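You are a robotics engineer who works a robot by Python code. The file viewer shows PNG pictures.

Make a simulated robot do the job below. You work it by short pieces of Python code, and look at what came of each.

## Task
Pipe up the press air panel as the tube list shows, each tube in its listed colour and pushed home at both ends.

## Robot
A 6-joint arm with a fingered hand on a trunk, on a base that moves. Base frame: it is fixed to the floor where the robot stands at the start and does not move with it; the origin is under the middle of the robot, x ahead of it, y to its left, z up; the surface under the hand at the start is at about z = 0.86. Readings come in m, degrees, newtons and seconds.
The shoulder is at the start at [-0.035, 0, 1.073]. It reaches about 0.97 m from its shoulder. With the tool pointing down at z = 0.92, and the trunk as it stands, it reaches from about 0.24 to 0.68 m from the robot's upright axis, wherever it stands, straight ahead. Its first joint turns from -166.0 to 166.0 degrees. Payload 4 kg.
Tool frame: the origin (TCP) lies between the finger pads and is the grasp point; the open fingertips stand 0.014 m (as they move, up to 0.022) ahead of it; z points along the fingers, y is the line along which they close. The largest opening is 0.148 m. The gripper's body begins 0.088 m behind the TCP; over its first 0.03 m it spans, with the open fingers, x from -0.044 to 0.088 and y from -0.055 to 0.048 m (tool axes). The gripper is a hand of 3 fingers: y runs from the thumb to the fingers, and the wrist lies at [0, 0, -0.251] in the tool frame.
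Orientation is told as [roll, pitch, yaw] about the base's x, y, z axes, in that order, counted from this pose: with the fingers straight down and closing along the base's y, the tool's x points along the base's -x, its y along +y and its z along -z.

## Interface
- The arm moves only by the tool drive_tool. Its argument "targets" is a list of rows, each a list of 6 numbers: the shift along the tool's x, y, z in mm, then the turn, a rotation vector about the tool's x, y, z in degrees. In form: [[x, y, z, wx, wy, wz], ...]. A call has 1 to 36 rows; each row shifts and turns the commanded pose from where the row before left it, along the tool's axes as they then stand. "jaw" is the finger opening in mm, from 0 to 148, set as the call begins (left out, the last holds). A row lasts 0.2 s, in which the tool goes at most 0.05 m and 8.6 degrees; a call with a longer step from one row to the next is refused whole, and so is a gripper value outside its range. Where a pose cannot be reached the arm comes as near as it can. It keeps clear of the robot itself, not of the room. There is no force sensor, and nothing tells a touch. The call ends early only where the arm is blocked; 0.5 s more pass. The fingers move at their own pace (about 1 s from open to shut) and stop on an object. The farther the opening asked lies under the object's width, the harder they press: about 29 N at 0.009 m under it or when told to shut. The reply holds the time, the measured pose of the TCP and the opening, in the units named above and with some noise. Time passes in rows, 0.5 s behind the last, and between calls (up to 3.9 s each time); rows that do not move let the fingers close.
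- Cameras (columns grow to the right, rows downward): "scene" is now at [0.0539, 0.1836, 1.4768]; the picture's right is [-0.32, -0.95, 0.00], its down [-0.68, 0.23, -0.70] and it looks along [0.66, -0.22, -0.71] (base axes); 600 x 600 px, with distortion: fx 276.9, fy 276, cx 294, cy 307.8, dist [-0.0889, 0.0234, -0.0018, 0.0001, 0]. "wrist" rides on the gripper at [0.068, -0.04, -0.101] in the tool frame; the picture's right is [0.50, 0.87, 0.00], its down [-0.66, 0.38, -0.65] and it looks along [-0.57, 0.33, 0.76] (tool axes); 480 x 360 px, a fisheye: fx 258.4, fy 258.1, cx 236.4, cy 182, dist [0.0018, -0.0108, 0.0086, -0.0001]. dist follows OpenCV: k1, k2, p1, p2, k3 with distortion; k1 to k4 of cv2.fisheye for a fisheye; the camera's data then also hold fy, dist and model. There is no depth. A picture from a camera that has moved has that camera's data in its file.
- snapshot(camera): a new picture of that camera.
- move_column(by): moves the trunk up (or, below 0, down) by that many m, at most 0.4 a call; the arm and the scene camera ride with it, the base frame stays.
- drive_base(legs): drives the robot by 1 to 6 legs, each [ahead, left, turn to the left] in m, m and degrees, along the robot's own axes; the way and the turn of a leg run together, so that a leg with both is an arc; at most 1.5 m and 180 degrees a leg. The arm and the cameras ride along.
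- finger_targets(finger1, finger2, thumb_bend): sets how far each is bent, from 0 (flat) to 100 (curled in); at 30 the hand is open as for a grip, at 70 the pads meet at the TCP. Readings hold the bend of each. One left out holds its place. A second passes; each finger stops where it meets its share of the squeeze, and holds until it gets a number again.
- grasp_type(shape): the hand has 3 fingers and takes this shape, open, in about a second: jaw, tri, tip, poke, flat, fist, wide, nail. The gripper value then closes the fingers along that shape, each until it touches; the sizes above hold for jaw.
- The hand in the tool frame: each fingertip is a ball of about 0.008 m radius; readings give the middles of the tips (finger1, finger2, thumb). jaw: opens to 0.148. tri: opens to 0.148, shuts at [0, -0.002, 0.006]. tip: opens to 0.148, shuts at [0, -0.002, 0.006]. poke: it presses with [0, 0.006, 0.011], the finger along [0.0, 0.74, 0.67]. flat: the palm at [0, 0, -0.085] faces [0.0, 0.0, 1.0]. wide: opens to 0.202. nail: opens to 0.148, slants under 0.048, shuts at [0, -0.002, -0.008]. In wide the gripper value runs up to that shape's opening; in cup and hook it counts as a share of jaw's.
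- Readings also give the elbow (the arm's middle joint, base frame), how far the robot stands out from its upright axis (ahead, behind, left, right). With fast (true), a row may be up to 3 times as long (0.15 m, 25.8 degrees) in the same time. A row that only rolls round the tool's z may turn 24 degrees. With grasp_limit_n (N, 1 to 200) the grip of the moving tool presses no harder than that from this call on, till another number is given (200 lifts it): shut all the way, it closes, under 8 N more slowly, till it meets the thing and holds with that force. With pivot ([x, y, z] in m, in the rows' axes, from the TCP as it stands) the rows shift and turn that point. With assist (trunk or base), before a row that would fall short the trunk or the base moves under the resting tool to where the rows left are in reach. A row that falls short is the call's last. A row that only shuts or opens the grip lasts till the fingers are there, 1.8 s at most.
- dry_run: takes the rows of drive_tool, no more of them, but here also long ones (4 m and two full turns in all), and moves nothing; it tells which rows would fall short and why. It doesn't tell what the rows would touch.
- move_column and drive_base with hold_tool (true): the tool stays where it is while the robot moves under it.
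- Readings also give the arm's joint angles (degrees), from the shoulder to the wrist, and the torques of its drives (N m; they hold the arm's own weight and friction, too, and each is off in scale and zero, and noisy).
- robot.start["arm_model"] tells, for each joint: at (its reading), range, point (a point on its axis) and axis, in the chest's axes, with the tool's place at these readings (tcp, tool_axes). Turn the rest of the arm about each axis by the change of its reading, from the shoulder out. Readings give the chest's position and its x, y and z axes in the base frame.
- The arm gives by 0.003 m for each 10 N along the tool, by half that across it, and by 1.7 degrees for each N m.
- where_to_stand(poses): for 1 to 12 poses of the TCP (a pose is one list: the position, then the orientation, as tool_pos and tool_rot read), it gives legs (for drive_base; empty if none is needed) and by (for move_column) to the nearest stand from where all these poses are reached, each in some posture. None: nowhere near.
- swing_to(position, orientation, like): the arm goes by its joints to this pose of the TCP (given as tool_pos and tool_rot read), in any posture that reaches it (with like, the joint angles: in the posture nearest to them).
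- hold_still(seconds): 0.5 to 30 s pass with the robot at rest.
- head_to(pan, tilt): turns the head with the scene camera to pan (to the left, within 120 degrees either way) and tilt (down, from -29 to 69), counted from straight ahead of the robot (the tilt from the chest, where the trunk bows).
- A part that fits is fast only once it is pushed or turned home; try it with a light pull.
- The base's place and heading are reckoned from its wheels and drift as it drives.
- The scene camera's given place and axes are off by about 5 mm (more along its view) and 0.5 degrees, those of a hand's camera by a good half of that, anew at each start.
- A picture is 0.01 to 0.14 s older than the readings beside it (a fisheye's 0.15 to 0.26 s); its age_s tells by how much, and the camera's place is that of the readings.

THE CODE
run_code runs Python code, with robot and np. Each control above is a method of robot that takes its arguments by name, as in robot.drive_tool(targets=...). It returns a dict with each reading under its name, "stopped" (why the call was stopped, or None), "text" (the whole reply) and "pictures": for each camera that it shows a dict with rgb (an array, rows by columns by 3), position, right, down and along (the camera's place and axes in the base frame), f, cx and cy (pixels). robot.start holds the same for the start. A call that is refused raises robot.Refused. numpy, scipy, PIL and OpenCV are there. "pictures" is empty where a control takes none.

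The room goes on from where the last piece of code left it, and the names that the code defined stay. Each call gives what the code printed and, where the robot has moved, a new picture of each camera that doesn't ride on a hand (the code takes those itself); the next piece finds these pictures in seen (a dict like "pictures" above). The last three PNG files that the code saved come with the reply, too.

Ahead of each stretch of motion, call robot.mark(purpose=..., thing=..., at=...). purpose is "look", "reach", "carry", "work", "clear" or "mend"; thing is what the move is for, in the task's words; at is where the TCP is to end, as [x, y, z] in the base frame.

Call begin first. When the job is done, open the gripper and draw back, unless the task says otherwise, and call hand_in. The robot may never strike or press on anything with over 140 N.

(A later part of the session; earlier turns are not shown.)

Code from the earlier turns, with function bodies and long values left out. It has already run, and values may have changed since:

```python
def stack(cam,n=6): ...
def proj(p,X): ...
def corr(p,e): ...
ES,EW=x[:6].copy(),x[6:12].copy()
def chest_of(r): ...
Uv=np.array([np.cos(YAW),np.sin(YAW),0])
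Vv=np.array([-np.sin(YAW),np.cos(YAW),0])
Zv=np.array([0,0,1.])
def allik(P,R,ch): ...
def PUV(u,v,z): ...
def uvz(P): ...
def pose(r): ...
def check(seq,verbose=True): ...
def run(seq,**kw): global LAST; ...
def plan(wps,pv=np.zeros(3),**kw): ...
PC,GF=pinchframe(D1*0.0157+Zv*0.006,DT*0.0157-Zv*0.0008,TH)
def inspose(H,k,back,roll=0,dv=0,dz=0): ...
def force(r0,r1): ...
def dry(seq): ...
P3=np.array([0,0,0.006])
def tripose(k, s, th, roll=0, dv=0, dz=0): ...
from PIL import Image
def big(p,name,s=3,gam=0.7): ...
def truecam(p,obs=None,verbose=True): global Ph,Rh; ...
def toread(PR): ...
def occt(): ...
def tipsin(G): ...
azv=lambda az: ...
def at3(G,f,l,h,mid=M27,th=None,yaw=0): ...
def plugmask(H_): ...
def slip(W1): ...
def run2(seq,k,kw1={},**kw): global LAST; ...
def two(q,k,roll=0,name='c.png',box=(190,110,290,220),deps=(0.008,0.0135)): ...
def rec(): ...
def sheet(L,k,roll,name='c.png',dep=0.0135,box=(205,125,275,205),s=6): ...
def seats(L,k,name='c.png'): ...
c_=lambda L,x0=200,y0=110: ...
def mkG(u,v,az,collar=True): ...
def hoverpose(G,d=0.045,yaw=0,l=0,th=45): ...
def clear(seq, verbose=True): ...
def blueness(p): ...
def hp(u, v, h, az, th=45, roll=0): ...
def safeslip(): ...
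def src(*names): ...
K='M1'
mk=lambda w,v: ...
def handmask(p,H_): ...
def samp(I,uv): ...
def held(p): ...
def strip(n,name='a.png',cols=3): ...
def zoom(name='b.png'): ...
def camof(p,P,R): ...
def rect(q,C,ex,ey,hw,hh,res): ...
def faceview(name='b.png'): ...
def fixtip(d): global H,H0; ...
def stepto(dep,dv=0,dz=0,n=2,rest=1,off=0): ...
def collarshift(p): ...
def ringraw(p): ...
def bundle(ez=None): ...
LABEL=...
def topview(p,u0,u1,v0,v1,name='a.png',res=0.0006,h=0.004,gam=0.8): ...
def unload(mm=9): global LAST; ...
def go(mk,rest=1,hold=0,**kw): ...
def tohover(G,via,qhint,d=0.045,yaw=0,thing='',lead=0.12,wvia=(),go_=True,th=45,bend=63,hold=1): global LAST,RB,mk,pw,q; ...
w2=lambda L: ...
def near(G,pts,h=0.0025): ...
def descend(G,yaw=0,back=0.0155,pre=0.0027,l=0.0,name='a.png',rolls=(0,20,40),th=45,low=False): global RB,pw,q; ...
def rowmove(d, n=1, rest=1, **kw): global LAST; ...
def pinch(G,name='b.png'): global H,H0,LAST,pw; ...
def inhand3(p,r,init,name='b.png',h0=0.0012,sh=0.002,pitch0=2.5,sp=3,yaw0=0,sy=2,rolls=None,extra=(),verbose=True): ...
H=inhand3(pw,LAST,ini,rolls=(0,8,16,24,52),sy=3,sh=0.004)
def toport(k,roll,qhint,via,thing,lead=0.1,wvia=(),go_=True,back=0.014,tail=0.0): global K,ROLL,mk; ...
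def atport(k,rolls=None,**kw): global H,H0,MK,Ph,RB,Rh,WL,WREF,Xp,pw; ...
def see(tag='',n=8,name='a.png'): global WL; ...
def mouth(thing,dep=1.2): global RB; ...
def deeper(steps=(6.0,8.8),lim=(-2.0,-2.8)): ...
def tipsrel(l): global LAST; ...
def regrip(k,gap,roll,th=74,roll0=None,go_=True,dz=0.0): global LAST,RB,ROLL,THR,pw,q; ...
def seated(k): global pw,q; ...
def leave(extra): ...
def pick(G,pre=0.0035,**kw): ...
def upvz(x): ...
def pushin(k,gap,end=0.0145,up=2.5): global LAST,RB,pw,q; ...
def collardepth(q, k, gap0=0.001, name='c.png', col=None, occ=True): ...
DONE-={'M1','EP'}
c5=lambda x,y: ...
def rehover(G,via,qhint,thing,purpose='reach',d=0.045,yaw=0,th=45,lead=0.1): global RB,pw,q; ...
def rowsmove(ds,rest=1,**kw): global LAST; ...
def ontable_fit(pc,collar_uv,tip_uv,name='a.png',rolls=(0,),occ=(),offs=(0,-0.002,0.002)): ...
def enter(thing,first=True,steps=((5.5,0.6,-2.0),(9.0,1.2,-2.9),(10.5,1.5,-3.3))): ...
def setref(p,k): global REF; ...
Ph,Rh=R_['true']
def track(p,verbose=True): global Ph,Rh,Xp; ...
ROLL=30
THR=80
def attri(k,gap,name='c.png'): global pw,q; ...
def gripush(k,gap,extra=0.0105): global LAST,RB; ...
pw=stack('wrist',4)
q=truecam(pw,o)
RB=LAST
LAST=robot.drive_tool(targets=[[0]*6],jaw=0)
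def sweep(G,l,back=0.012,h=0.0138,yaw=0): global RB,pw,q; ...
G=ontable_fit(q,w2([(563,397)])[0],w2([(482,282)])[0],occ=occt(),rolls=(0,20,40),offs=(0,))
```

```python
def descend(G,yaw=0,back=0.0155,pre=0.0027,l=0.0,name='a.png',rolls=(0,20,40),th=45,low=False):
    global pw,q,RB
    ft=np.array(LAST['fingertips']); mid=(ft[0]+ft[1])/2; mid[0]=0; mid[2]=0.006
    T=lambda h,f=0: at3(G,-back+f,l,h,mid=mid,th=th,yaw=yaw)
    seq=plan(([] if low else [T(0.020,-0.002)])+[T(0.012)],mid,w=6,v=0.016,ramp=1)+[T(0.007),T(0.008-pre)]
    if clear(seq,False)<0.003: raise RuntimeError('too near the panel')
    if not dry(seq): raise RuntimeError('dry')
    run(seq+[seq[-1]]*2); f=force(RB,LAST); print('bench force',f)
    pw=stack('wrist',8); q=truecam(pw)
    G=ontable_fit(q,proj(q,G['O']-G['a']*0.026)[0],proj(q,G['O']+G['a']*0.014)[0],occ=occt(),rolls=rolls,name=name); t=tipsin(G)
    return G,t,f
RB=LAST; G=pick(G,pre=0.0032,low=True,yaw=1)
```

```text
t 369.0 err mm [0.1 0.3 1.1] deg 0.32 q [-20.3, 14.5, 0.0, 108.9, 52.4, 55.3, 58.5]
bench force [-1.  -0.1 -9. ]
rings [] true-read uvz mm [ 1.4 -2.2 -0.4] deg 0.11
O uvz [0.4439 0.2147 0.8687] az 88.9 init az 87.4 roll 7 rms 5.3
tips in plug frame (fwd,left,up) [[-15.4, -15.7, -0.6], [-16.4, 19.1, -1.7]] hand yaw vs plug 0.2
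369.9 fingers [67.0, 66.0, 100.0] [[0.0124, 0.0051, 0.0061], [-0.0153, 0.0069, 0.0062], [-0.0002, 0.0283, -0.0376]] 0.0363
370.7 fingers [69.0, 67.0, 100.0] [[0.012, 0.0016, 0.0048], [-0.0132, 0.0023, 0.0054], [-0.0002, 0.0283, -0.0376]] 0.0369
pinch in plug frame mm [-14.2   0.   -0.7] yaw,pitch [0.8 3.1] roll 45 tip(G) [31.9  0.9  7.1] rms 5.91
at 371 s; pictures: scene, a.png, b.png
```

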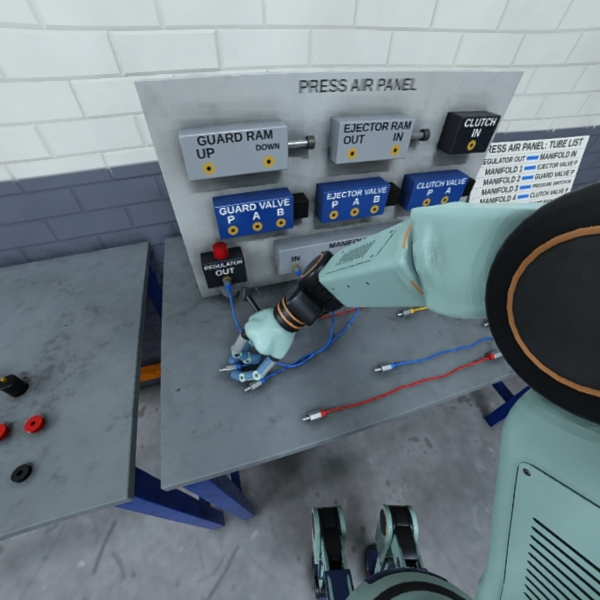

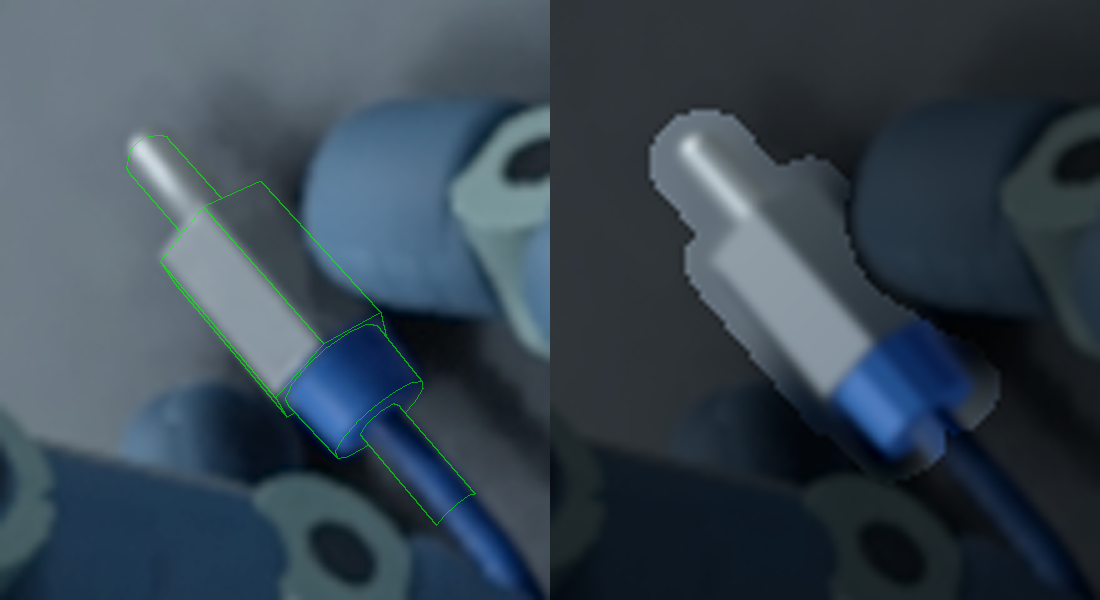

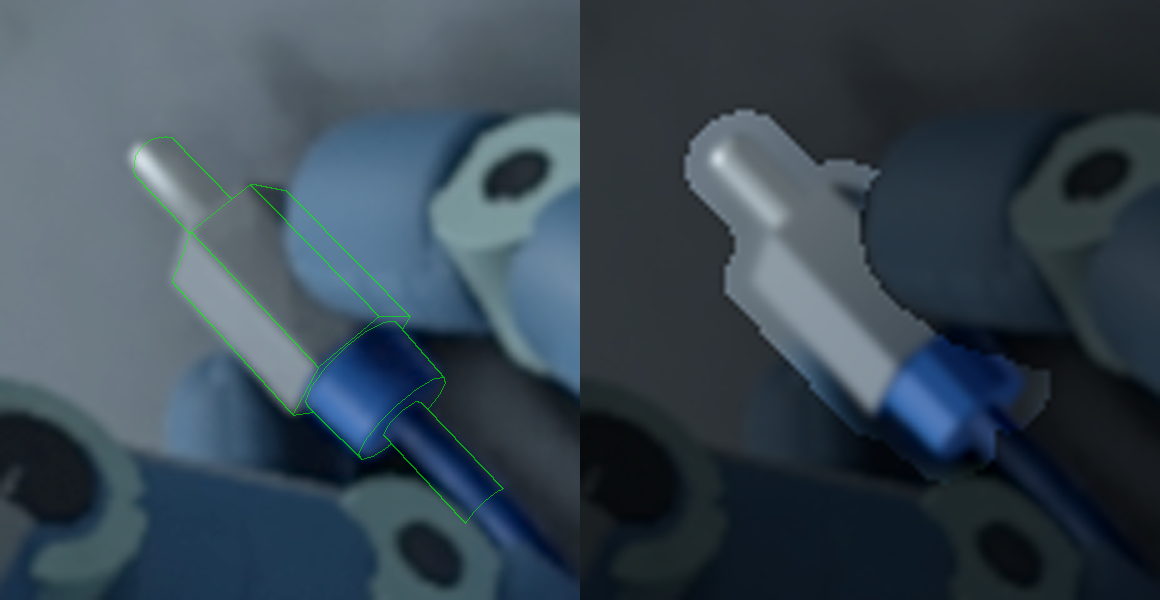

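```python
X0=pose(LAST)[0]+pose(LAST)[1]@PC
VIA=[X0+Zv*0.04-Vv*0.008,PUV(.46,.09,1.01),PUV(.535,-.03,1.06)]
s=allik(*inspose(H,'EP',0.014,15),chest_of(LAST)); qh=[x for x in s if x[4]>0][0]; print(qh)
e=toport('EP',15,qh,VIA,'blue tube 2, second end to ejector valve P')
```

```text
[ -3.  -0.  95.  33.  38. 152.]
t 374.5 err mm [ 0.5  0.4 -0.9] deg 0.41 q [-2.3, 0.0, 0.0, 94.7, 33.4, 38.6, 151.6]
374.5 fingers [69.0, 67.0, 100.0] [[0.012, 0.0016, 0.0048], [-0.0132, 0.0023, 0.0054], [-0.0002, 0.0283, -0.0376]] 0.0373
pinch in plug frame mm [-14.6  -0.1   0.2] yaw,pitch [0.8 6.1] roll 42 tip(G) [32.2  1.1  7.8] rms 4.28
  EP [-0.1 -0.4] q 0.036 r 9.7 True
rings ['EP', 'EA', 'GD'] cam shift uvz mm [0.3 0.4 0.3] res px [-0.1   0.25  0.05 -0.13  0.07 -0.09]
tip-port uvz mm [-13.3  -1.7   0.1] yaw,pitch [-0.6  2.7]
patches ['EP', 'EA', 'GD', 'EPl', 'EAl', 't2', 't3', 't4', 't5', 't6']
at 374 s; pictures: scene, b.png, w.png
```

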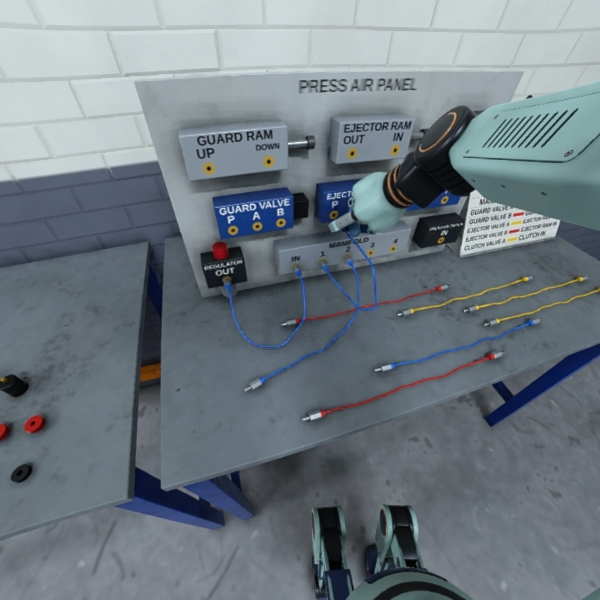

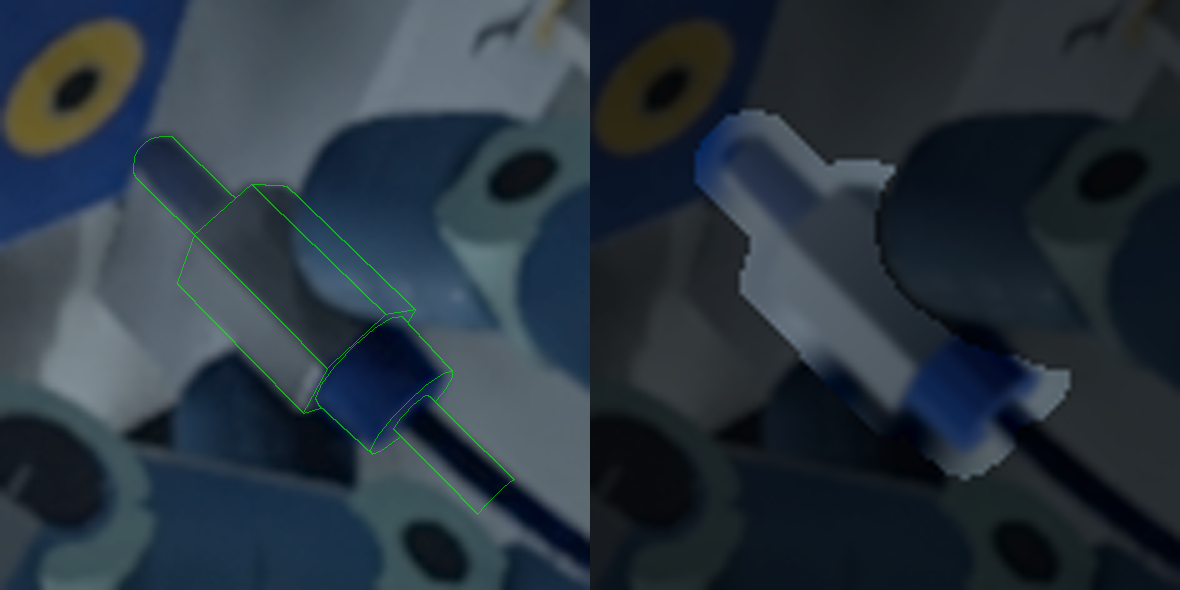

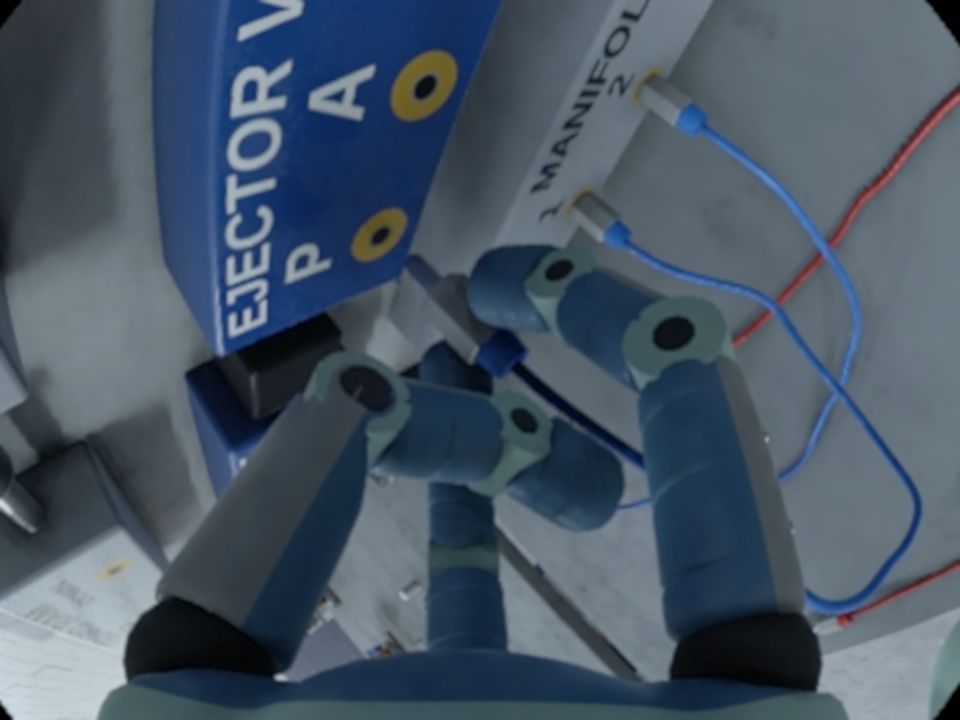

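```python
dep=enter('blue tube 2 into ejector valve P',steps=((5.0,0.5,-1.8),(8.5,1.1,-2.7),(10.3,1.4,-3.2)))
```

```text
t 375.7 err mm [ 0.9 -0.2  1.7] deg 0.3 q [-3.2, 3.4, 0.0, 88.5, 28.7, 42.8, 157.0]
mouth hand [ 1.8 -0.2  0.4] collar shift fwd,side [-0.2  0. ] cc 0.984 depth 1.6 F [-0.4  0.8  0.8]
t 376.7 err mm [-1.8 -0.7 -1.3] deg 0.0 q [-3.3, 3.7, 0.0, 88.1, 28.5, 43.0, 157.2]
5.0 hand [3.4 0.2 0.7] collar shift fwd,side [-0.6  0.1] cc 0.979 depth 2.8 F [1.4 1.1 0.6]
t 377.7 err mm [-1.4  0.6  2.8] deg 0.0 q [-3.4, 4.4, 0.0, 86.9, 28.2, 43.3, 157.6]
8.5 hand [7.9 0.  1.3] collar shift fwd,side [-1.3 -0.3] cc 0.979 depth 6.6 F [2.7 1.1 0.7]
at 378 s; pictures: scene, a.png
```

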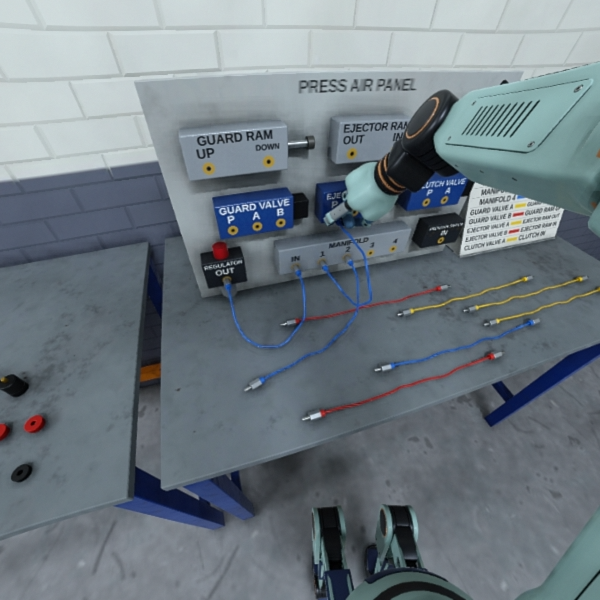

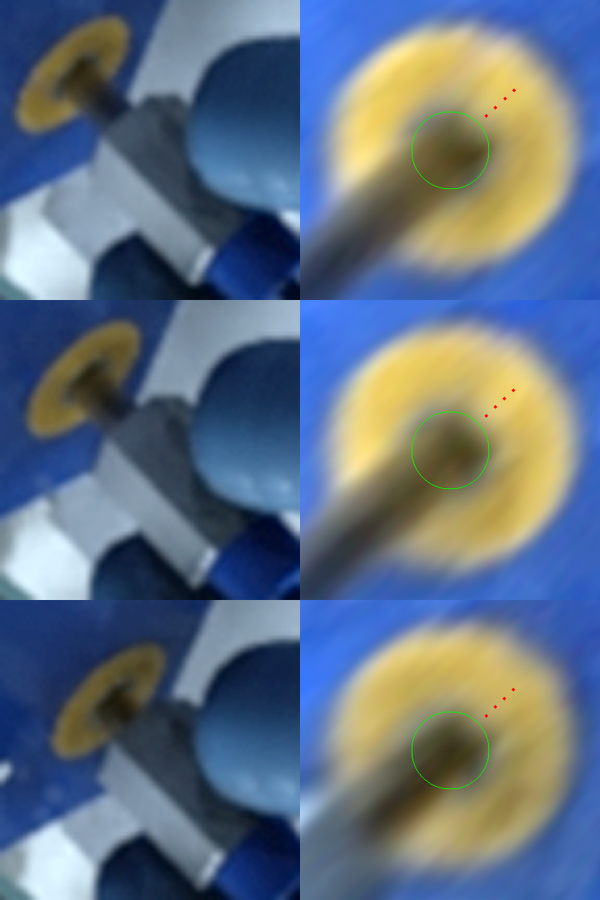

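```python
def regrip(k,gap,roll,th=80,go_=True,low=0.0012):
    global LAST,RB,pw,q,ROLL,THR
    s=gap+0.0302; roll0=ROLL
    def T(s_,th_,ro,u_): return toread(tripose(k,s_,th_,ro,dv=-u_*np.sin(np.radians(ro)),dz=u_*np.cos(np.radians(ro))))
    a=Rh@GF[:,0]; th0=45+np.degrees(np.arcsin(a@(Zv*np.cos(np.radians(roll0))-Vv*np.sin(np.radians(roll0))))); th1=min(th0+4,47)
    A=[T(s-0.005,th0+1,roll0,0.005),T(s+0.005,th1,roll0,0.008)]
    for sd in (6.0,5.0,4.2,3.5,2.8):
        n=int(np.ceil(np.hypot(th-th1,roll-roll0)/sd)); B=[T(s+0.005*(1-f**4)+0.003*np.sin(np.pi*f),th1+(th-th1)*f,roll0+(roll-roll0)*f,0.008*(1-f**3)-low*f) for f in np.arange(1,n+1)/n]
        seq=A+B
        if check(seq,False): break
    ok=check(seq,not go_) and clear(seq,False)>0.004 and dry(seq)
    if not ok: check(seq); raise RuntimeError('regrip path')
    if not go_: return ok
    robot.mark(purpose='work',thing='push the plug home in '+LABEL[k],at=tripose(k,0.029,th,roll)[0].tolist())
    LAST=robot.finger_targets(finger1=60,finger2=60)
    run2(seq+[seq[-1]]*2,2,jaw=30); ROLL=roll; THR=th; attri(k,gap)
def shut(k,gap,low=0.0012):
    # trim to the closing place while the fingers shut
    global LAST,RB
    T=toread(tripose(k,gap+0.0298,THR,ROLL,**upvz(-low))); d=T[0]+T[1]@P3-(pose(LAST)[0]+pose(LAST)[1]@P3); print('trim',(uvz(d)*1000).round(1)); RB=LAST
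    rowsmove([d if np.linalg.norm(d)>0.0009 else d*0],rest=3,jaw=0); return seated(k)
def shove(k,gap,rise=0.0022,extra=0.009):
    up=Zv*np.cos(np.radians(ROLL))-Vv*np.sin(np.radians(ROLL)); d=gap-0.001+extra; n=int(np.ceil(d/0.0032))
    rowsmove([Uv*d/n+up*rise*(0.5 if i<2 else 0) for i in range(n)],rest=2); return seated(k)
GAP=0.0074; print(allik(*tripose(K,0.038,80,17),chest_of(LAST))); regrip(K,GAP,17); big(pw,'w.png',2)
```

```text
[array([  -5.,   -3.,  125.,  -25.,  -36., -146.]), array([ -5.,  -3., 125., 155.,  36.,  34.])]
t 381.7 err mm [ 1.8 -1.6 -0.8] deg 0.49 q [-4.5, -2.8, 0.0, 124.8, 153.6, 37.2, 35.1]
rings ['M3', 'GP', 'GA', 'GB', 'EA', 'EO'] true-read uvz mm [-0.4  0.1 -1. ] deg 0.41
P3 [-36.3   0.2  -1.1]
at 382 s; pictures: scene, c.png, w.png
```

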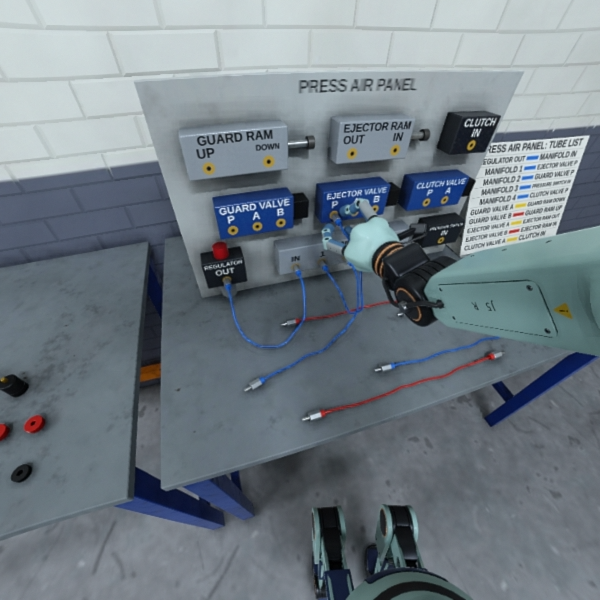

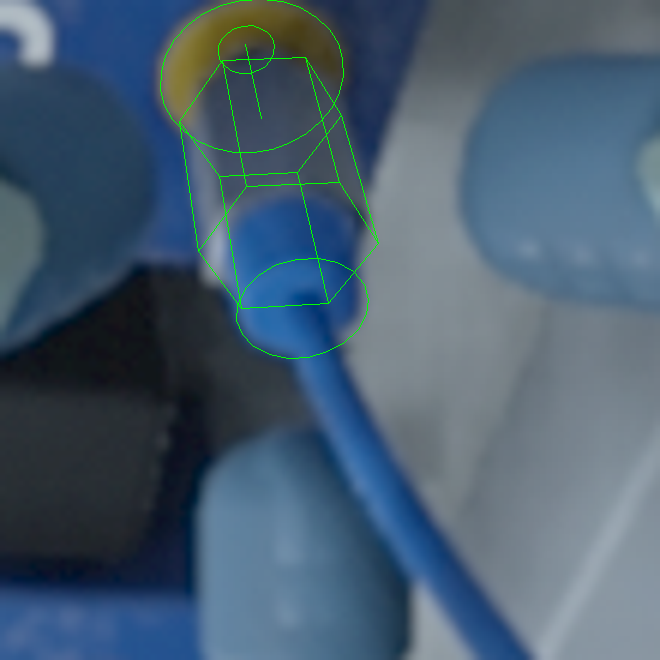

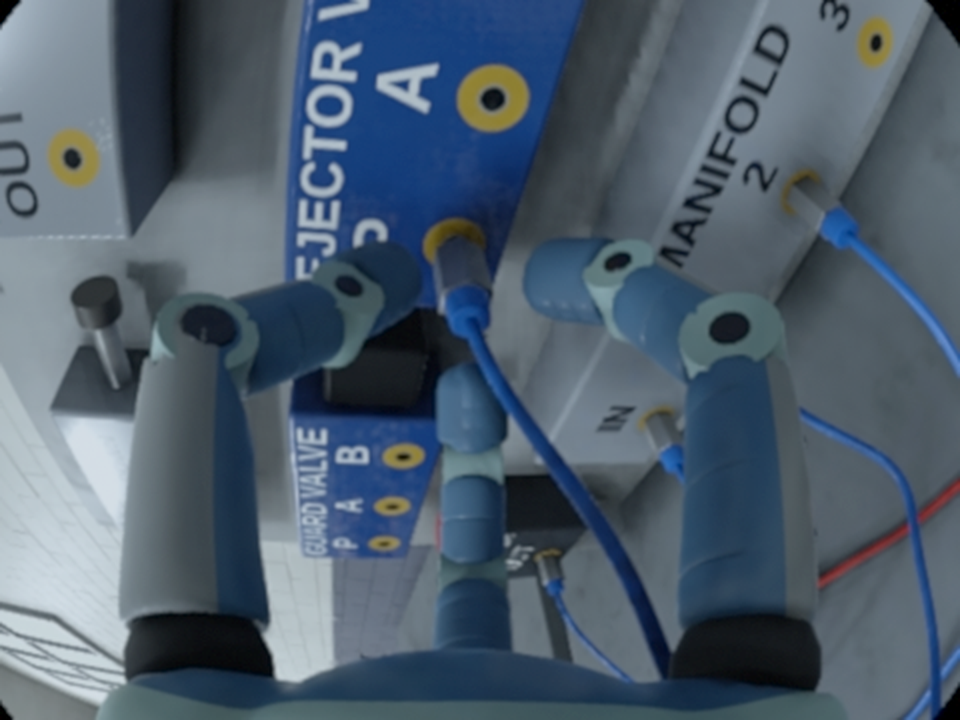

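```python
def home(k,gap):
    f=shut(k,gap); ft=np.array(LAST['fingertips']); ok=ft[:2,1].min()>0.002 and ft[2,1]<-0.005 and ft[0,0]-ft[1,0]>0.0145 and np.abs(f[1:]).max()<4
    Image.open('c.png').save('b.png')
    if not ok: print('CHECK GRIP'); return f
    return shove(k,gap)
f=home(K,0.0068)
```

```text
trim [-0.3  0.1 -0.1]
383.8 jaw [70.0, 69.0, 69.0] [[0.0065, 0.0033, 0.004], [-0.0082, 0.0056, 0.0053], [-0.0002, -0.0065, 0.0046]] 0.0054
F [ 5.9  0.5 -1.7] P3 [-38.5  -0.   -0.3] tips u [-41.  -40.2 -38.8]
385.3 jaw [70.0, 70.0, 69.0] [[0.0085, 0.005, 0.0033], [-0.0082, 0.0056, 0.0053], [0.0003, -0.0062, 0.0037]] 0.007
F [22.7  1.8 -2.6] P3 [-31.2  -0.8   1.5] tips u [-34.7 -32.9 -32.4]
at 385 s; pictures: scene, b.png, c.png
```

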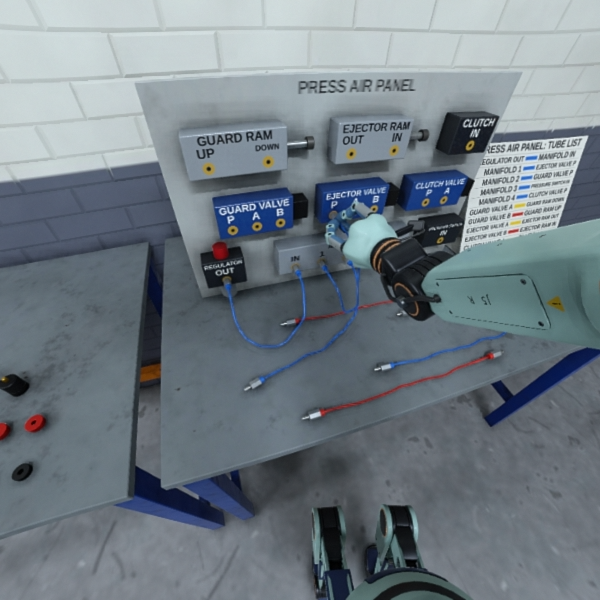

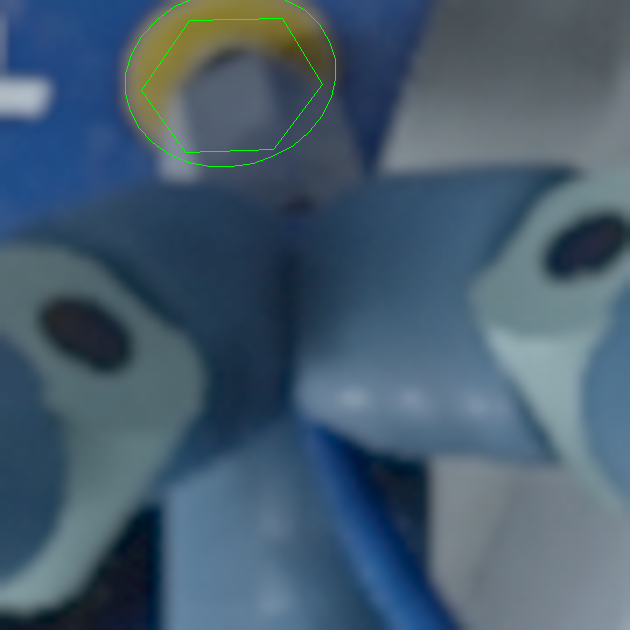

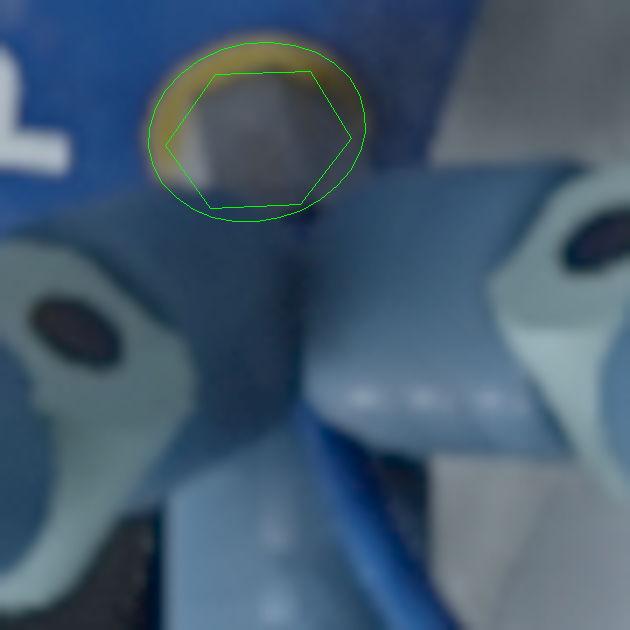

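```python
DONE.add('EP'); ps=stack('scene',6); pc=corr(ps,ES); G=ontable_fit(pc,(262.5,380.5),(246,391),rolls=(0,30),offs=(0,))
s=allik(*hoverpose(G),chest_of(LAST)); qh=[x for x in s if x[4]>0][0]
ex=[PUV(.47,.0,1.11),PUV(.41,.11,1.02)]
ok=tohover(G,leave(ex),qh,lead=0.2,go_=False)
```

```text
O uvz [0.3898 0.182  0.8685] az 108.8 init az 110.1 roll -45 rms 5.2
[ 0.581 -0.057  1.059] az -11 el 33 roll 17
[ 0.527 -0.064  1.084] az -10 el 36 roll 14
[ 0.494 -0.034  1.102] az 7 el 39 roll 4
[0.466 0.005 1.11 ] az 25 el 37 roll -5
[0.442 0.044 1.092] az 41 el 32 roll -11
[0.423 0.08  1.061] az 54 el 25 roll -12
[0.411 0.106 1.028] az 66 el 19 roll -11
[0.407 0.12  0.996] az 78 el 13 roll -10
[0.405 0.131 0.962] az 90 el 8 roll -7
[0.404 0.138 0.924] az 103 el 2 roll -2
[0.404 0.14  0.905] az 109 el 0 roll 0
[0.404 0.14  0.905] az 109 el 0 roll 0
rows 21 ok True ikerr 0.0 qend [-14.  14. 102.  40.  76.  50.] min [-14. -21. 102.  40.  36.  36.] max [  4.  14. 136. 153.  76.  50.] step [2. 5. 4. 8. 3. 1.] zmin 0.8951 umax 0.5885
panel clearance mm 48.4 (0, 'f12')
at 385 s; pictures: a.png
```

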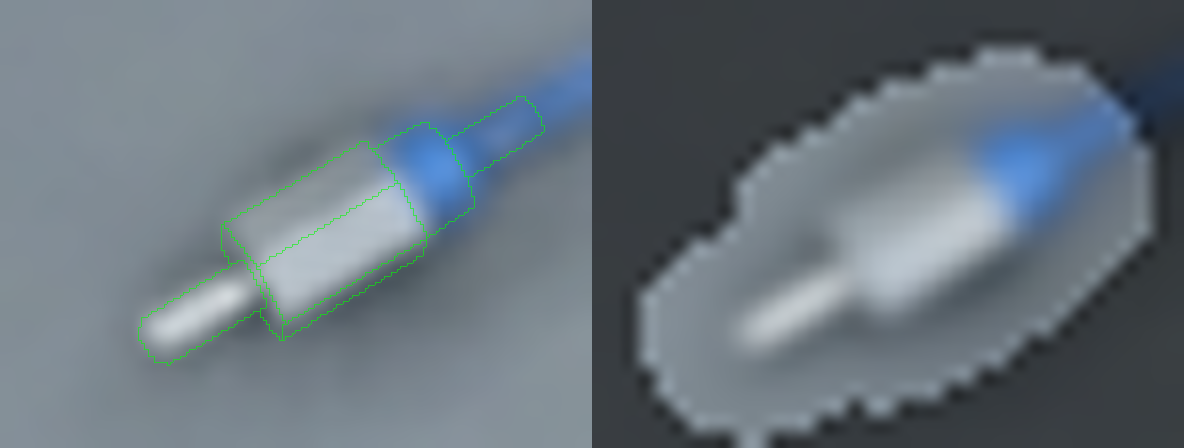

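```python
def backout(mm=9,back=0.07,upm=0.035,side=0.0):
    global pw,ps
    unload(mm); P0,R0_=pose(LAST); up=Zv*np.cos(np.radians(ROLL))-Vv*np.sin(np.radians(ROLL))
    seq=[(P0,R0_)]+plan([(P0-Uv*0.02+up*0.007,R0_),(P0-Uv*back+up*upm+Vv*side,R0_)],PC,w=6,v=0.03)
    if not dry(seq): raise RuntimeError('dry')
    run(seq,jaw=34); pw=stack('wrist',3); big(pw,'w.png',2)
backout(9)
```

```text
unloaded F [ 3.3  0.4 -1.7]
t 388.1 err mm [0.9 0.9 3.1] deg 0.0 q [0.6, -14.7, 0.0, 131.9, 142.5, 35.5, 45.7]
at 388 s; pictures: scene, w.png
```

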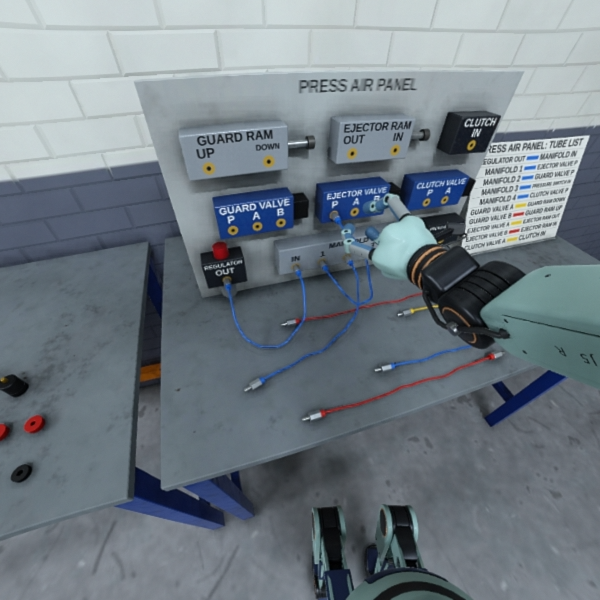

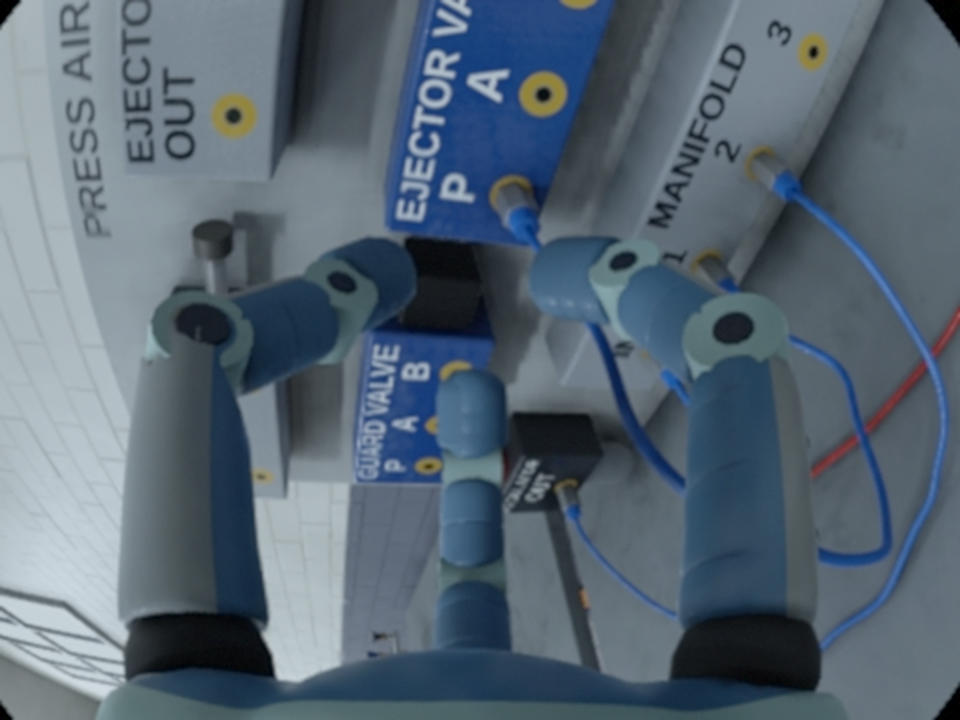

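```python
def hoverfit(G,rolls=(0,20,40)):
    G=ontable_fit(q,proj(q,G['O']-G['a']*0.026)[0],proj(q,G['O']+G['a']*0.014)[0],occ=occt(),rolls=rolls,offs=(0,-0.003,0.003)); tipsin(G); return G
tohover(G,ex,qh,lead=0.05,thing='blue tube 3, second plug',hold=0); G=hoverfit(G)
```

```text
t 392.5 err mm [-0.3 -0.1 -0.8] deg 0.12 q [-13.7, 14.0, 0.0, 102.3, 39.9, 75.6, 49.7]
rings [] true-read uvz mm [0.3 0.2 1.3] deg 0.14
O uvz [0.3907 0.1828 0.8687] az 107.5 init az 109.0 roll 10 rms 4.5
tips in plug frame (fwd,left,up) [[-45.4, -17.9, 35.4], [-46.5, 17.7, 35.1]] hand yaw vs plug 1.0
at 394 s; pictures: scene, w.png, a.png
```

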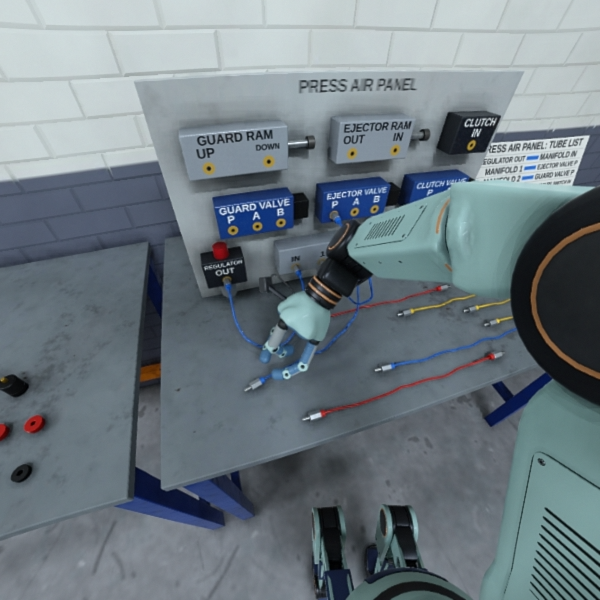

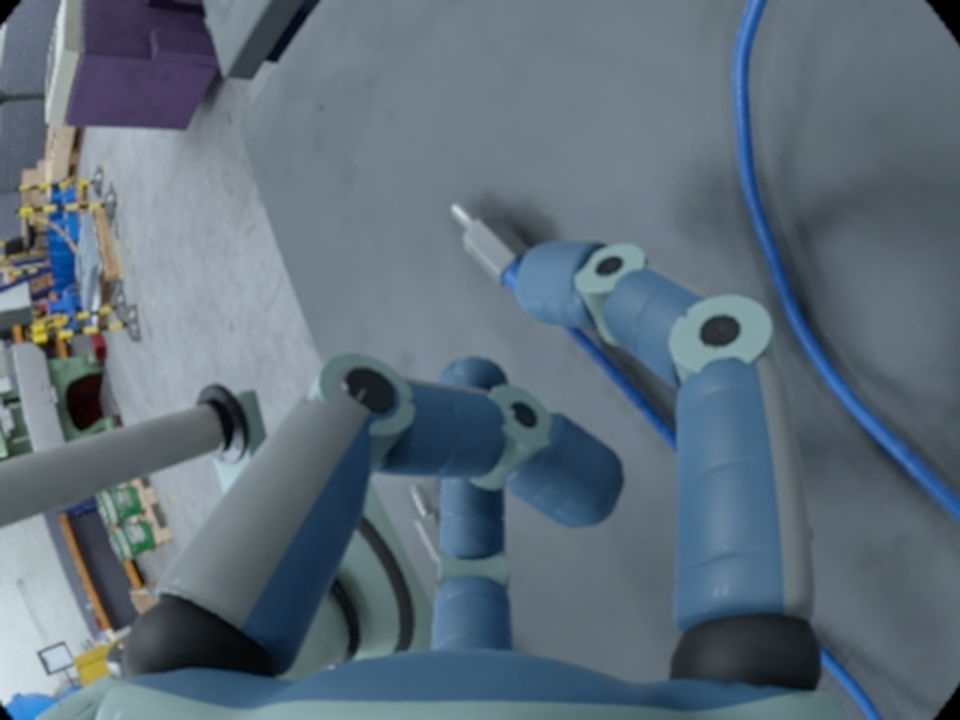

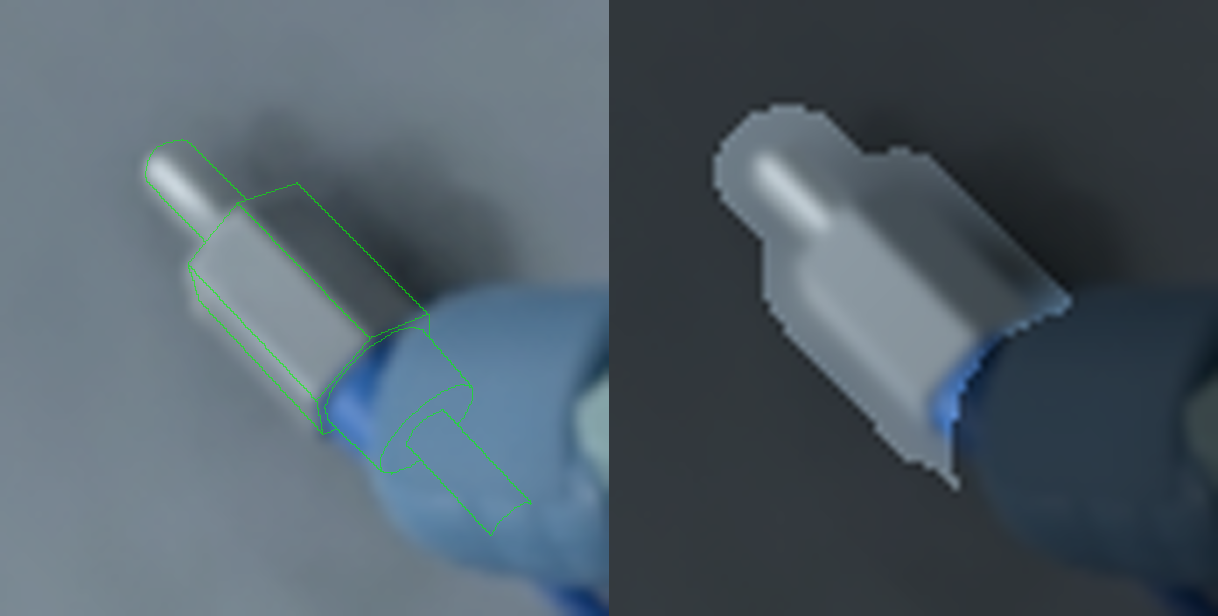

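```python
G=pick(G,pre=0.003)
X0=pose(LAST)[0]+pose(LAST)[1]@PC; VIA=[X0+Zv*0.04,PUV(.47,.15,1.02),PUV(.535,.15,1.06)]
toport('GP',0,[-35,5,95,141,-35,43],VIA,'',go_=False)
```

```text
t 395.7 err mm [1.  1.3 3.9] deg 0.2 q [-17.2, 15.3, 0.0, 106.9, 42.3, 68.4, 48.8]
bench force [-1.3  0.5 -9. ]
rings [] true-read uvz mm [-1.2 -2.  -0.1] deg 0.14
O uvz [0.3905 0.1814 0.8684] az 107.0 init az 108.3 roll 10 rms 6.2
tips in plug frame (fwd,left,up) [[-15.3, -17.4, 1.1], [-14.9, 17.5, 1.7]] hand yaw vs plug 0.3
396.6 fingers [67.0, 66.0, 100.0] [[0.0135, 0.0057, 0.0064], [-0.0134, 0.0053, 0.0058], [-0.0005, 0.0285, -0.0387]] 0.0367
397.5 fingers [68.0, 68.0, 100.0] [[0.0131, 0.0021, 0.0049], [-0.0131, 0.0025, 0.0048], [-0.0001, 0.0277, -0.0378]] 0.0373
pinch in plug frame mm [-14.4   0.2   1.7] yaw,pitch [-0.7  2.9] roll 9 tip(G) [31.8 -0.5  4.6] rms 6.67
[array([ -40.,    3.,   93.,  -34.,   38., -140.]), array([-40.,   3.,  93., 146., -38.,  40.])]
[0.394 0.171 0.876] az 108 el -1 roll -1
[0.394 0.171 0.905] az 99 el 0 roll -6
[0.399 0.17  0.929] az 86 el 1 roll -12
[0.416 0.165 0.959] az 73 el 3 roll -18
[0.442 0.157 0.992] az 60 el 7 roll -21
[0.472 0.15  1.022] az 45 el 10 roll -21
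[0.505 0.148 1.049] az 31 el 11 roll -16
[0.537 0.15  1.06 ] az 17 el 8 roll -9
[0.563 0.15  1.06 ] az 6 el 1 roll -3
[0.575 0.151 1.059] az 1 el -3 roll 0
[0.575 0.151 1.059] az 1 el -3 roll 0
rows 19 ok True ikerr 0.0 qend [-40.   3.  93. 146. -38.  40.] min [-41. -15.  93.  42. -38.  40.] max [-16.  16. 131. 146.  68.  49.] step [3. 4. 6. 9. 8. 2.] zmin 0.8664 umax 0.5819
panel clearance mm 40.3 (18, 'f21')
at 398 s; pictures: scene, a.png, b.png
```

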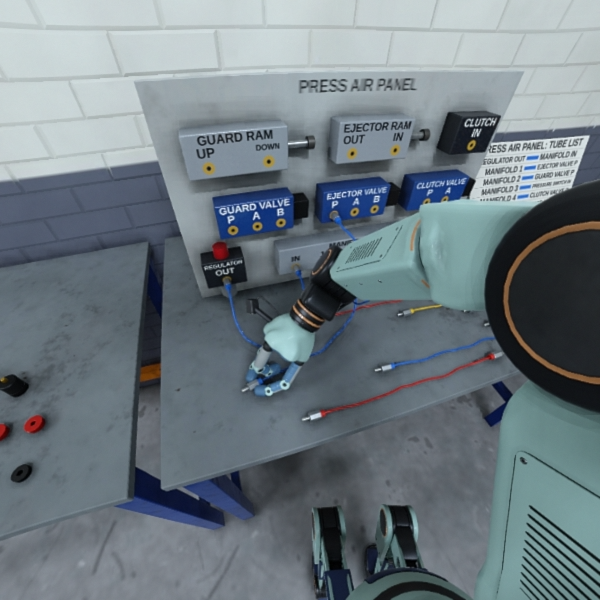

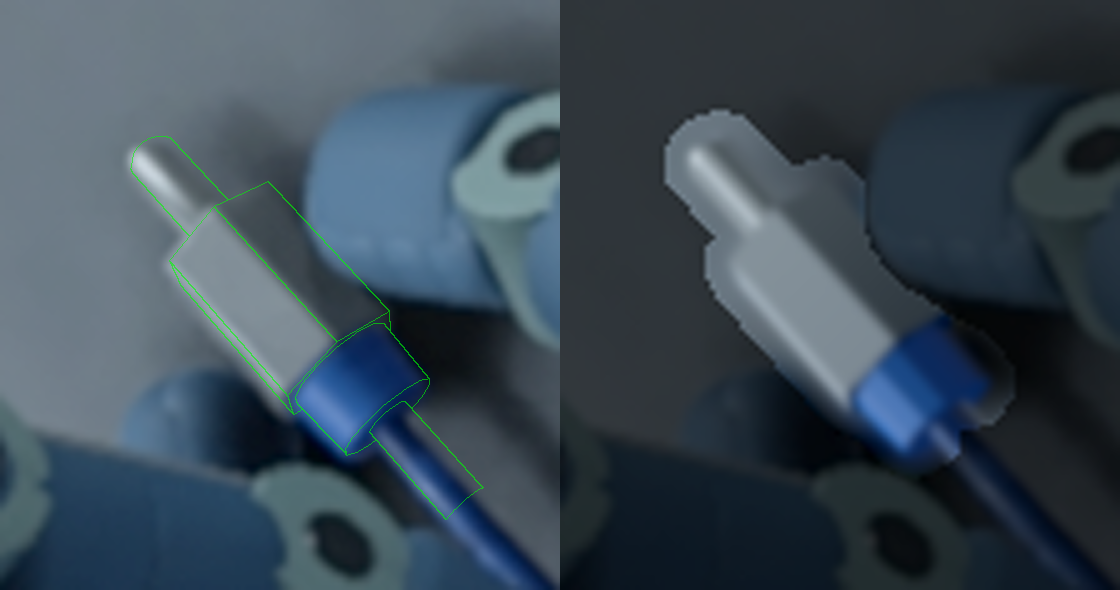

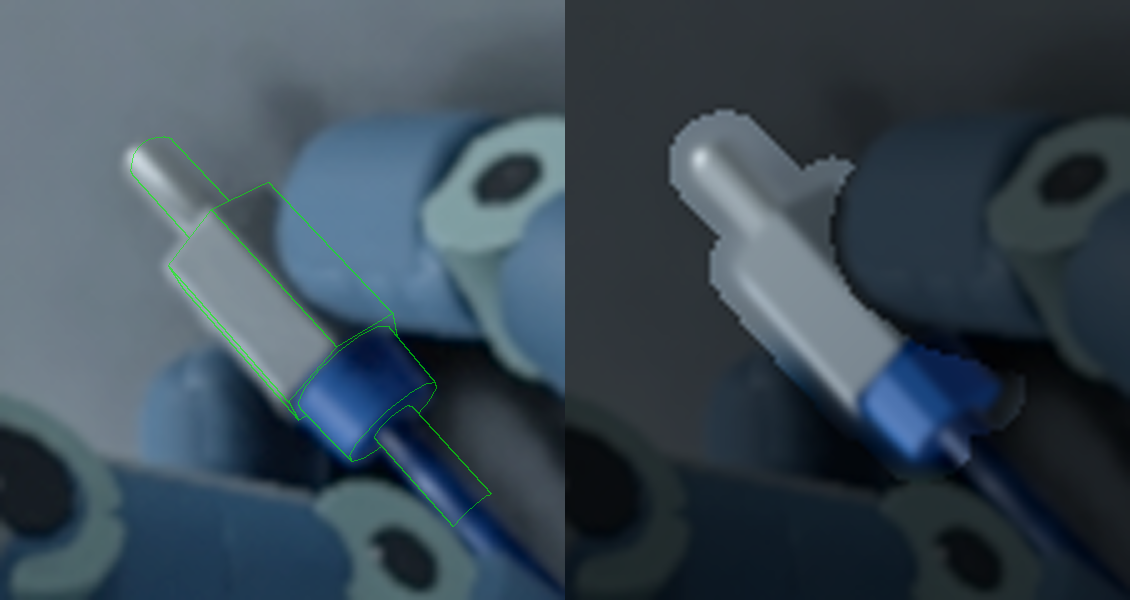

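```python
e=toport('GP',0,[-40,3,93,146,-38,40],VIA,'blue tube 3, second end to guard valve P')
```

```text
t 402.0 err mm [ 1.  -0.8  0.2] deg 0.35 q [-40.1, 2.7, 0.0, 93.3, 145.6, -38.2, 39.3]
402.0 fingers [68.0, 68.0, 100.0] [[0.0131, 0.0021, 0.0049], [-0.0133, 0.0032, 0.006], [0.0001, 0.028, -0.0393]] 0.0375
pinch in plug frame mm [-14.    0.2   0.9] yaw,pitch [0.3 7. ] roll 11 tip(G) [31.4  0.   6.7] rms 5.86
  GP [0.9 0. ] q 0.035 r 9.68 True
rings ['GP', 'GA'] cam shift uvz mm [-0.1 -0.9  0.2] res px [ 0.03  0.04 -0.01 -0.06]
tip-port uvz mm [-15.3  -2.5   1.1] yaw,pitch [1.1 4.1]
patches ['GP', 'GA', 'GPl', 'GAl', 't3', 't4', 't5', 't6']
at 402 s; pictures: scene, b.png, w.png
```

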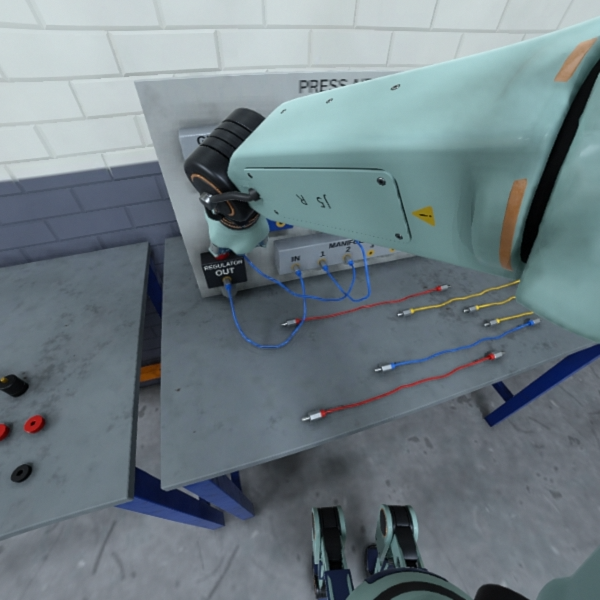

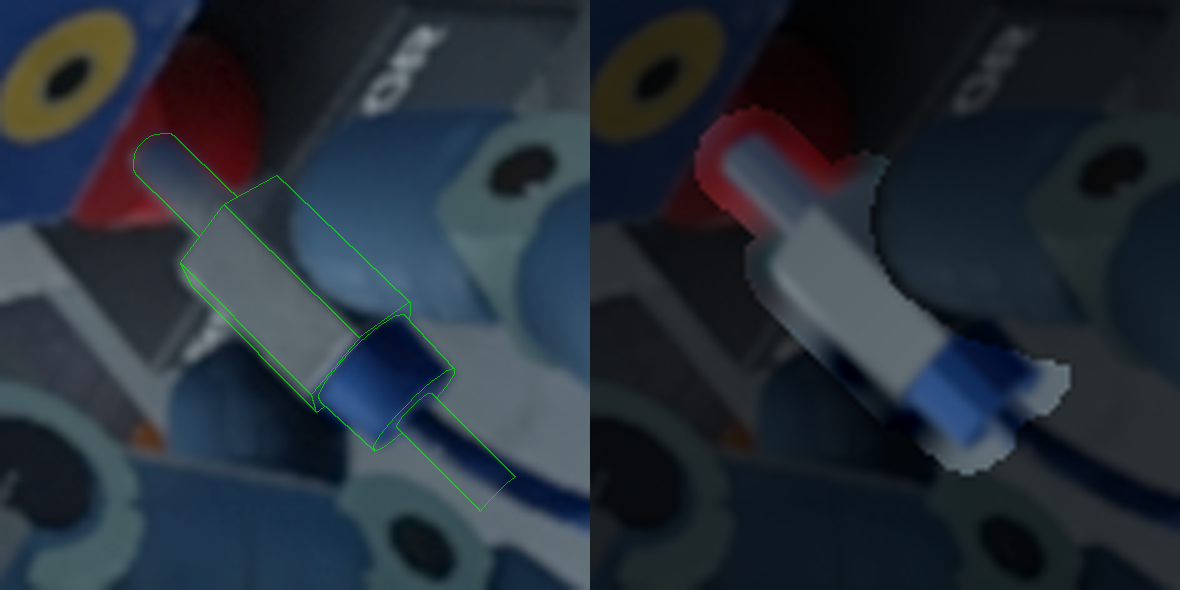

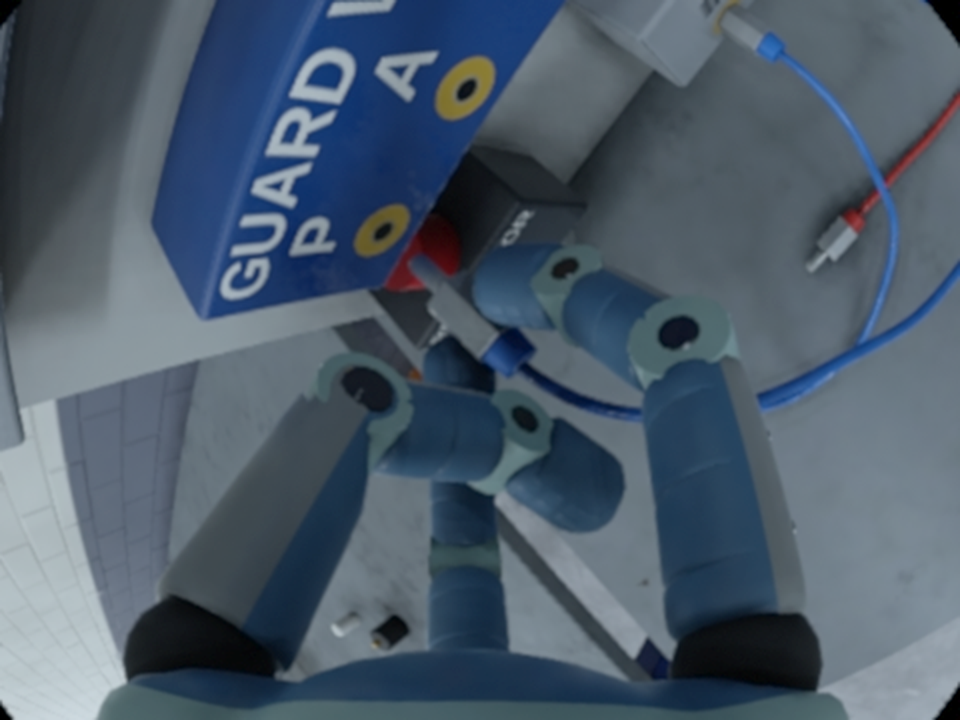

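```python
dep=enter('blue tube 3 into guard valve P',steps=((4.8,0.5,-1.7),(8.5,1.1,-2.7),(10.3,1.4,-3.2)))
```

```text
t 403.3 err mm [-2.2  0.1 -0.1] deg 0.59 q [-39.2, 7.3, 0.0, 84.5, 152.4, -45.0, 33.3]
mouth hand [1.1 0.2 0.7] collar shift fwd,side [-1.4 -0.9] cc 0.952 depth -0.3 F [2.1 0.2 1. ]
HALT at mouth
at 403 s; pictures: scene, a.png
```

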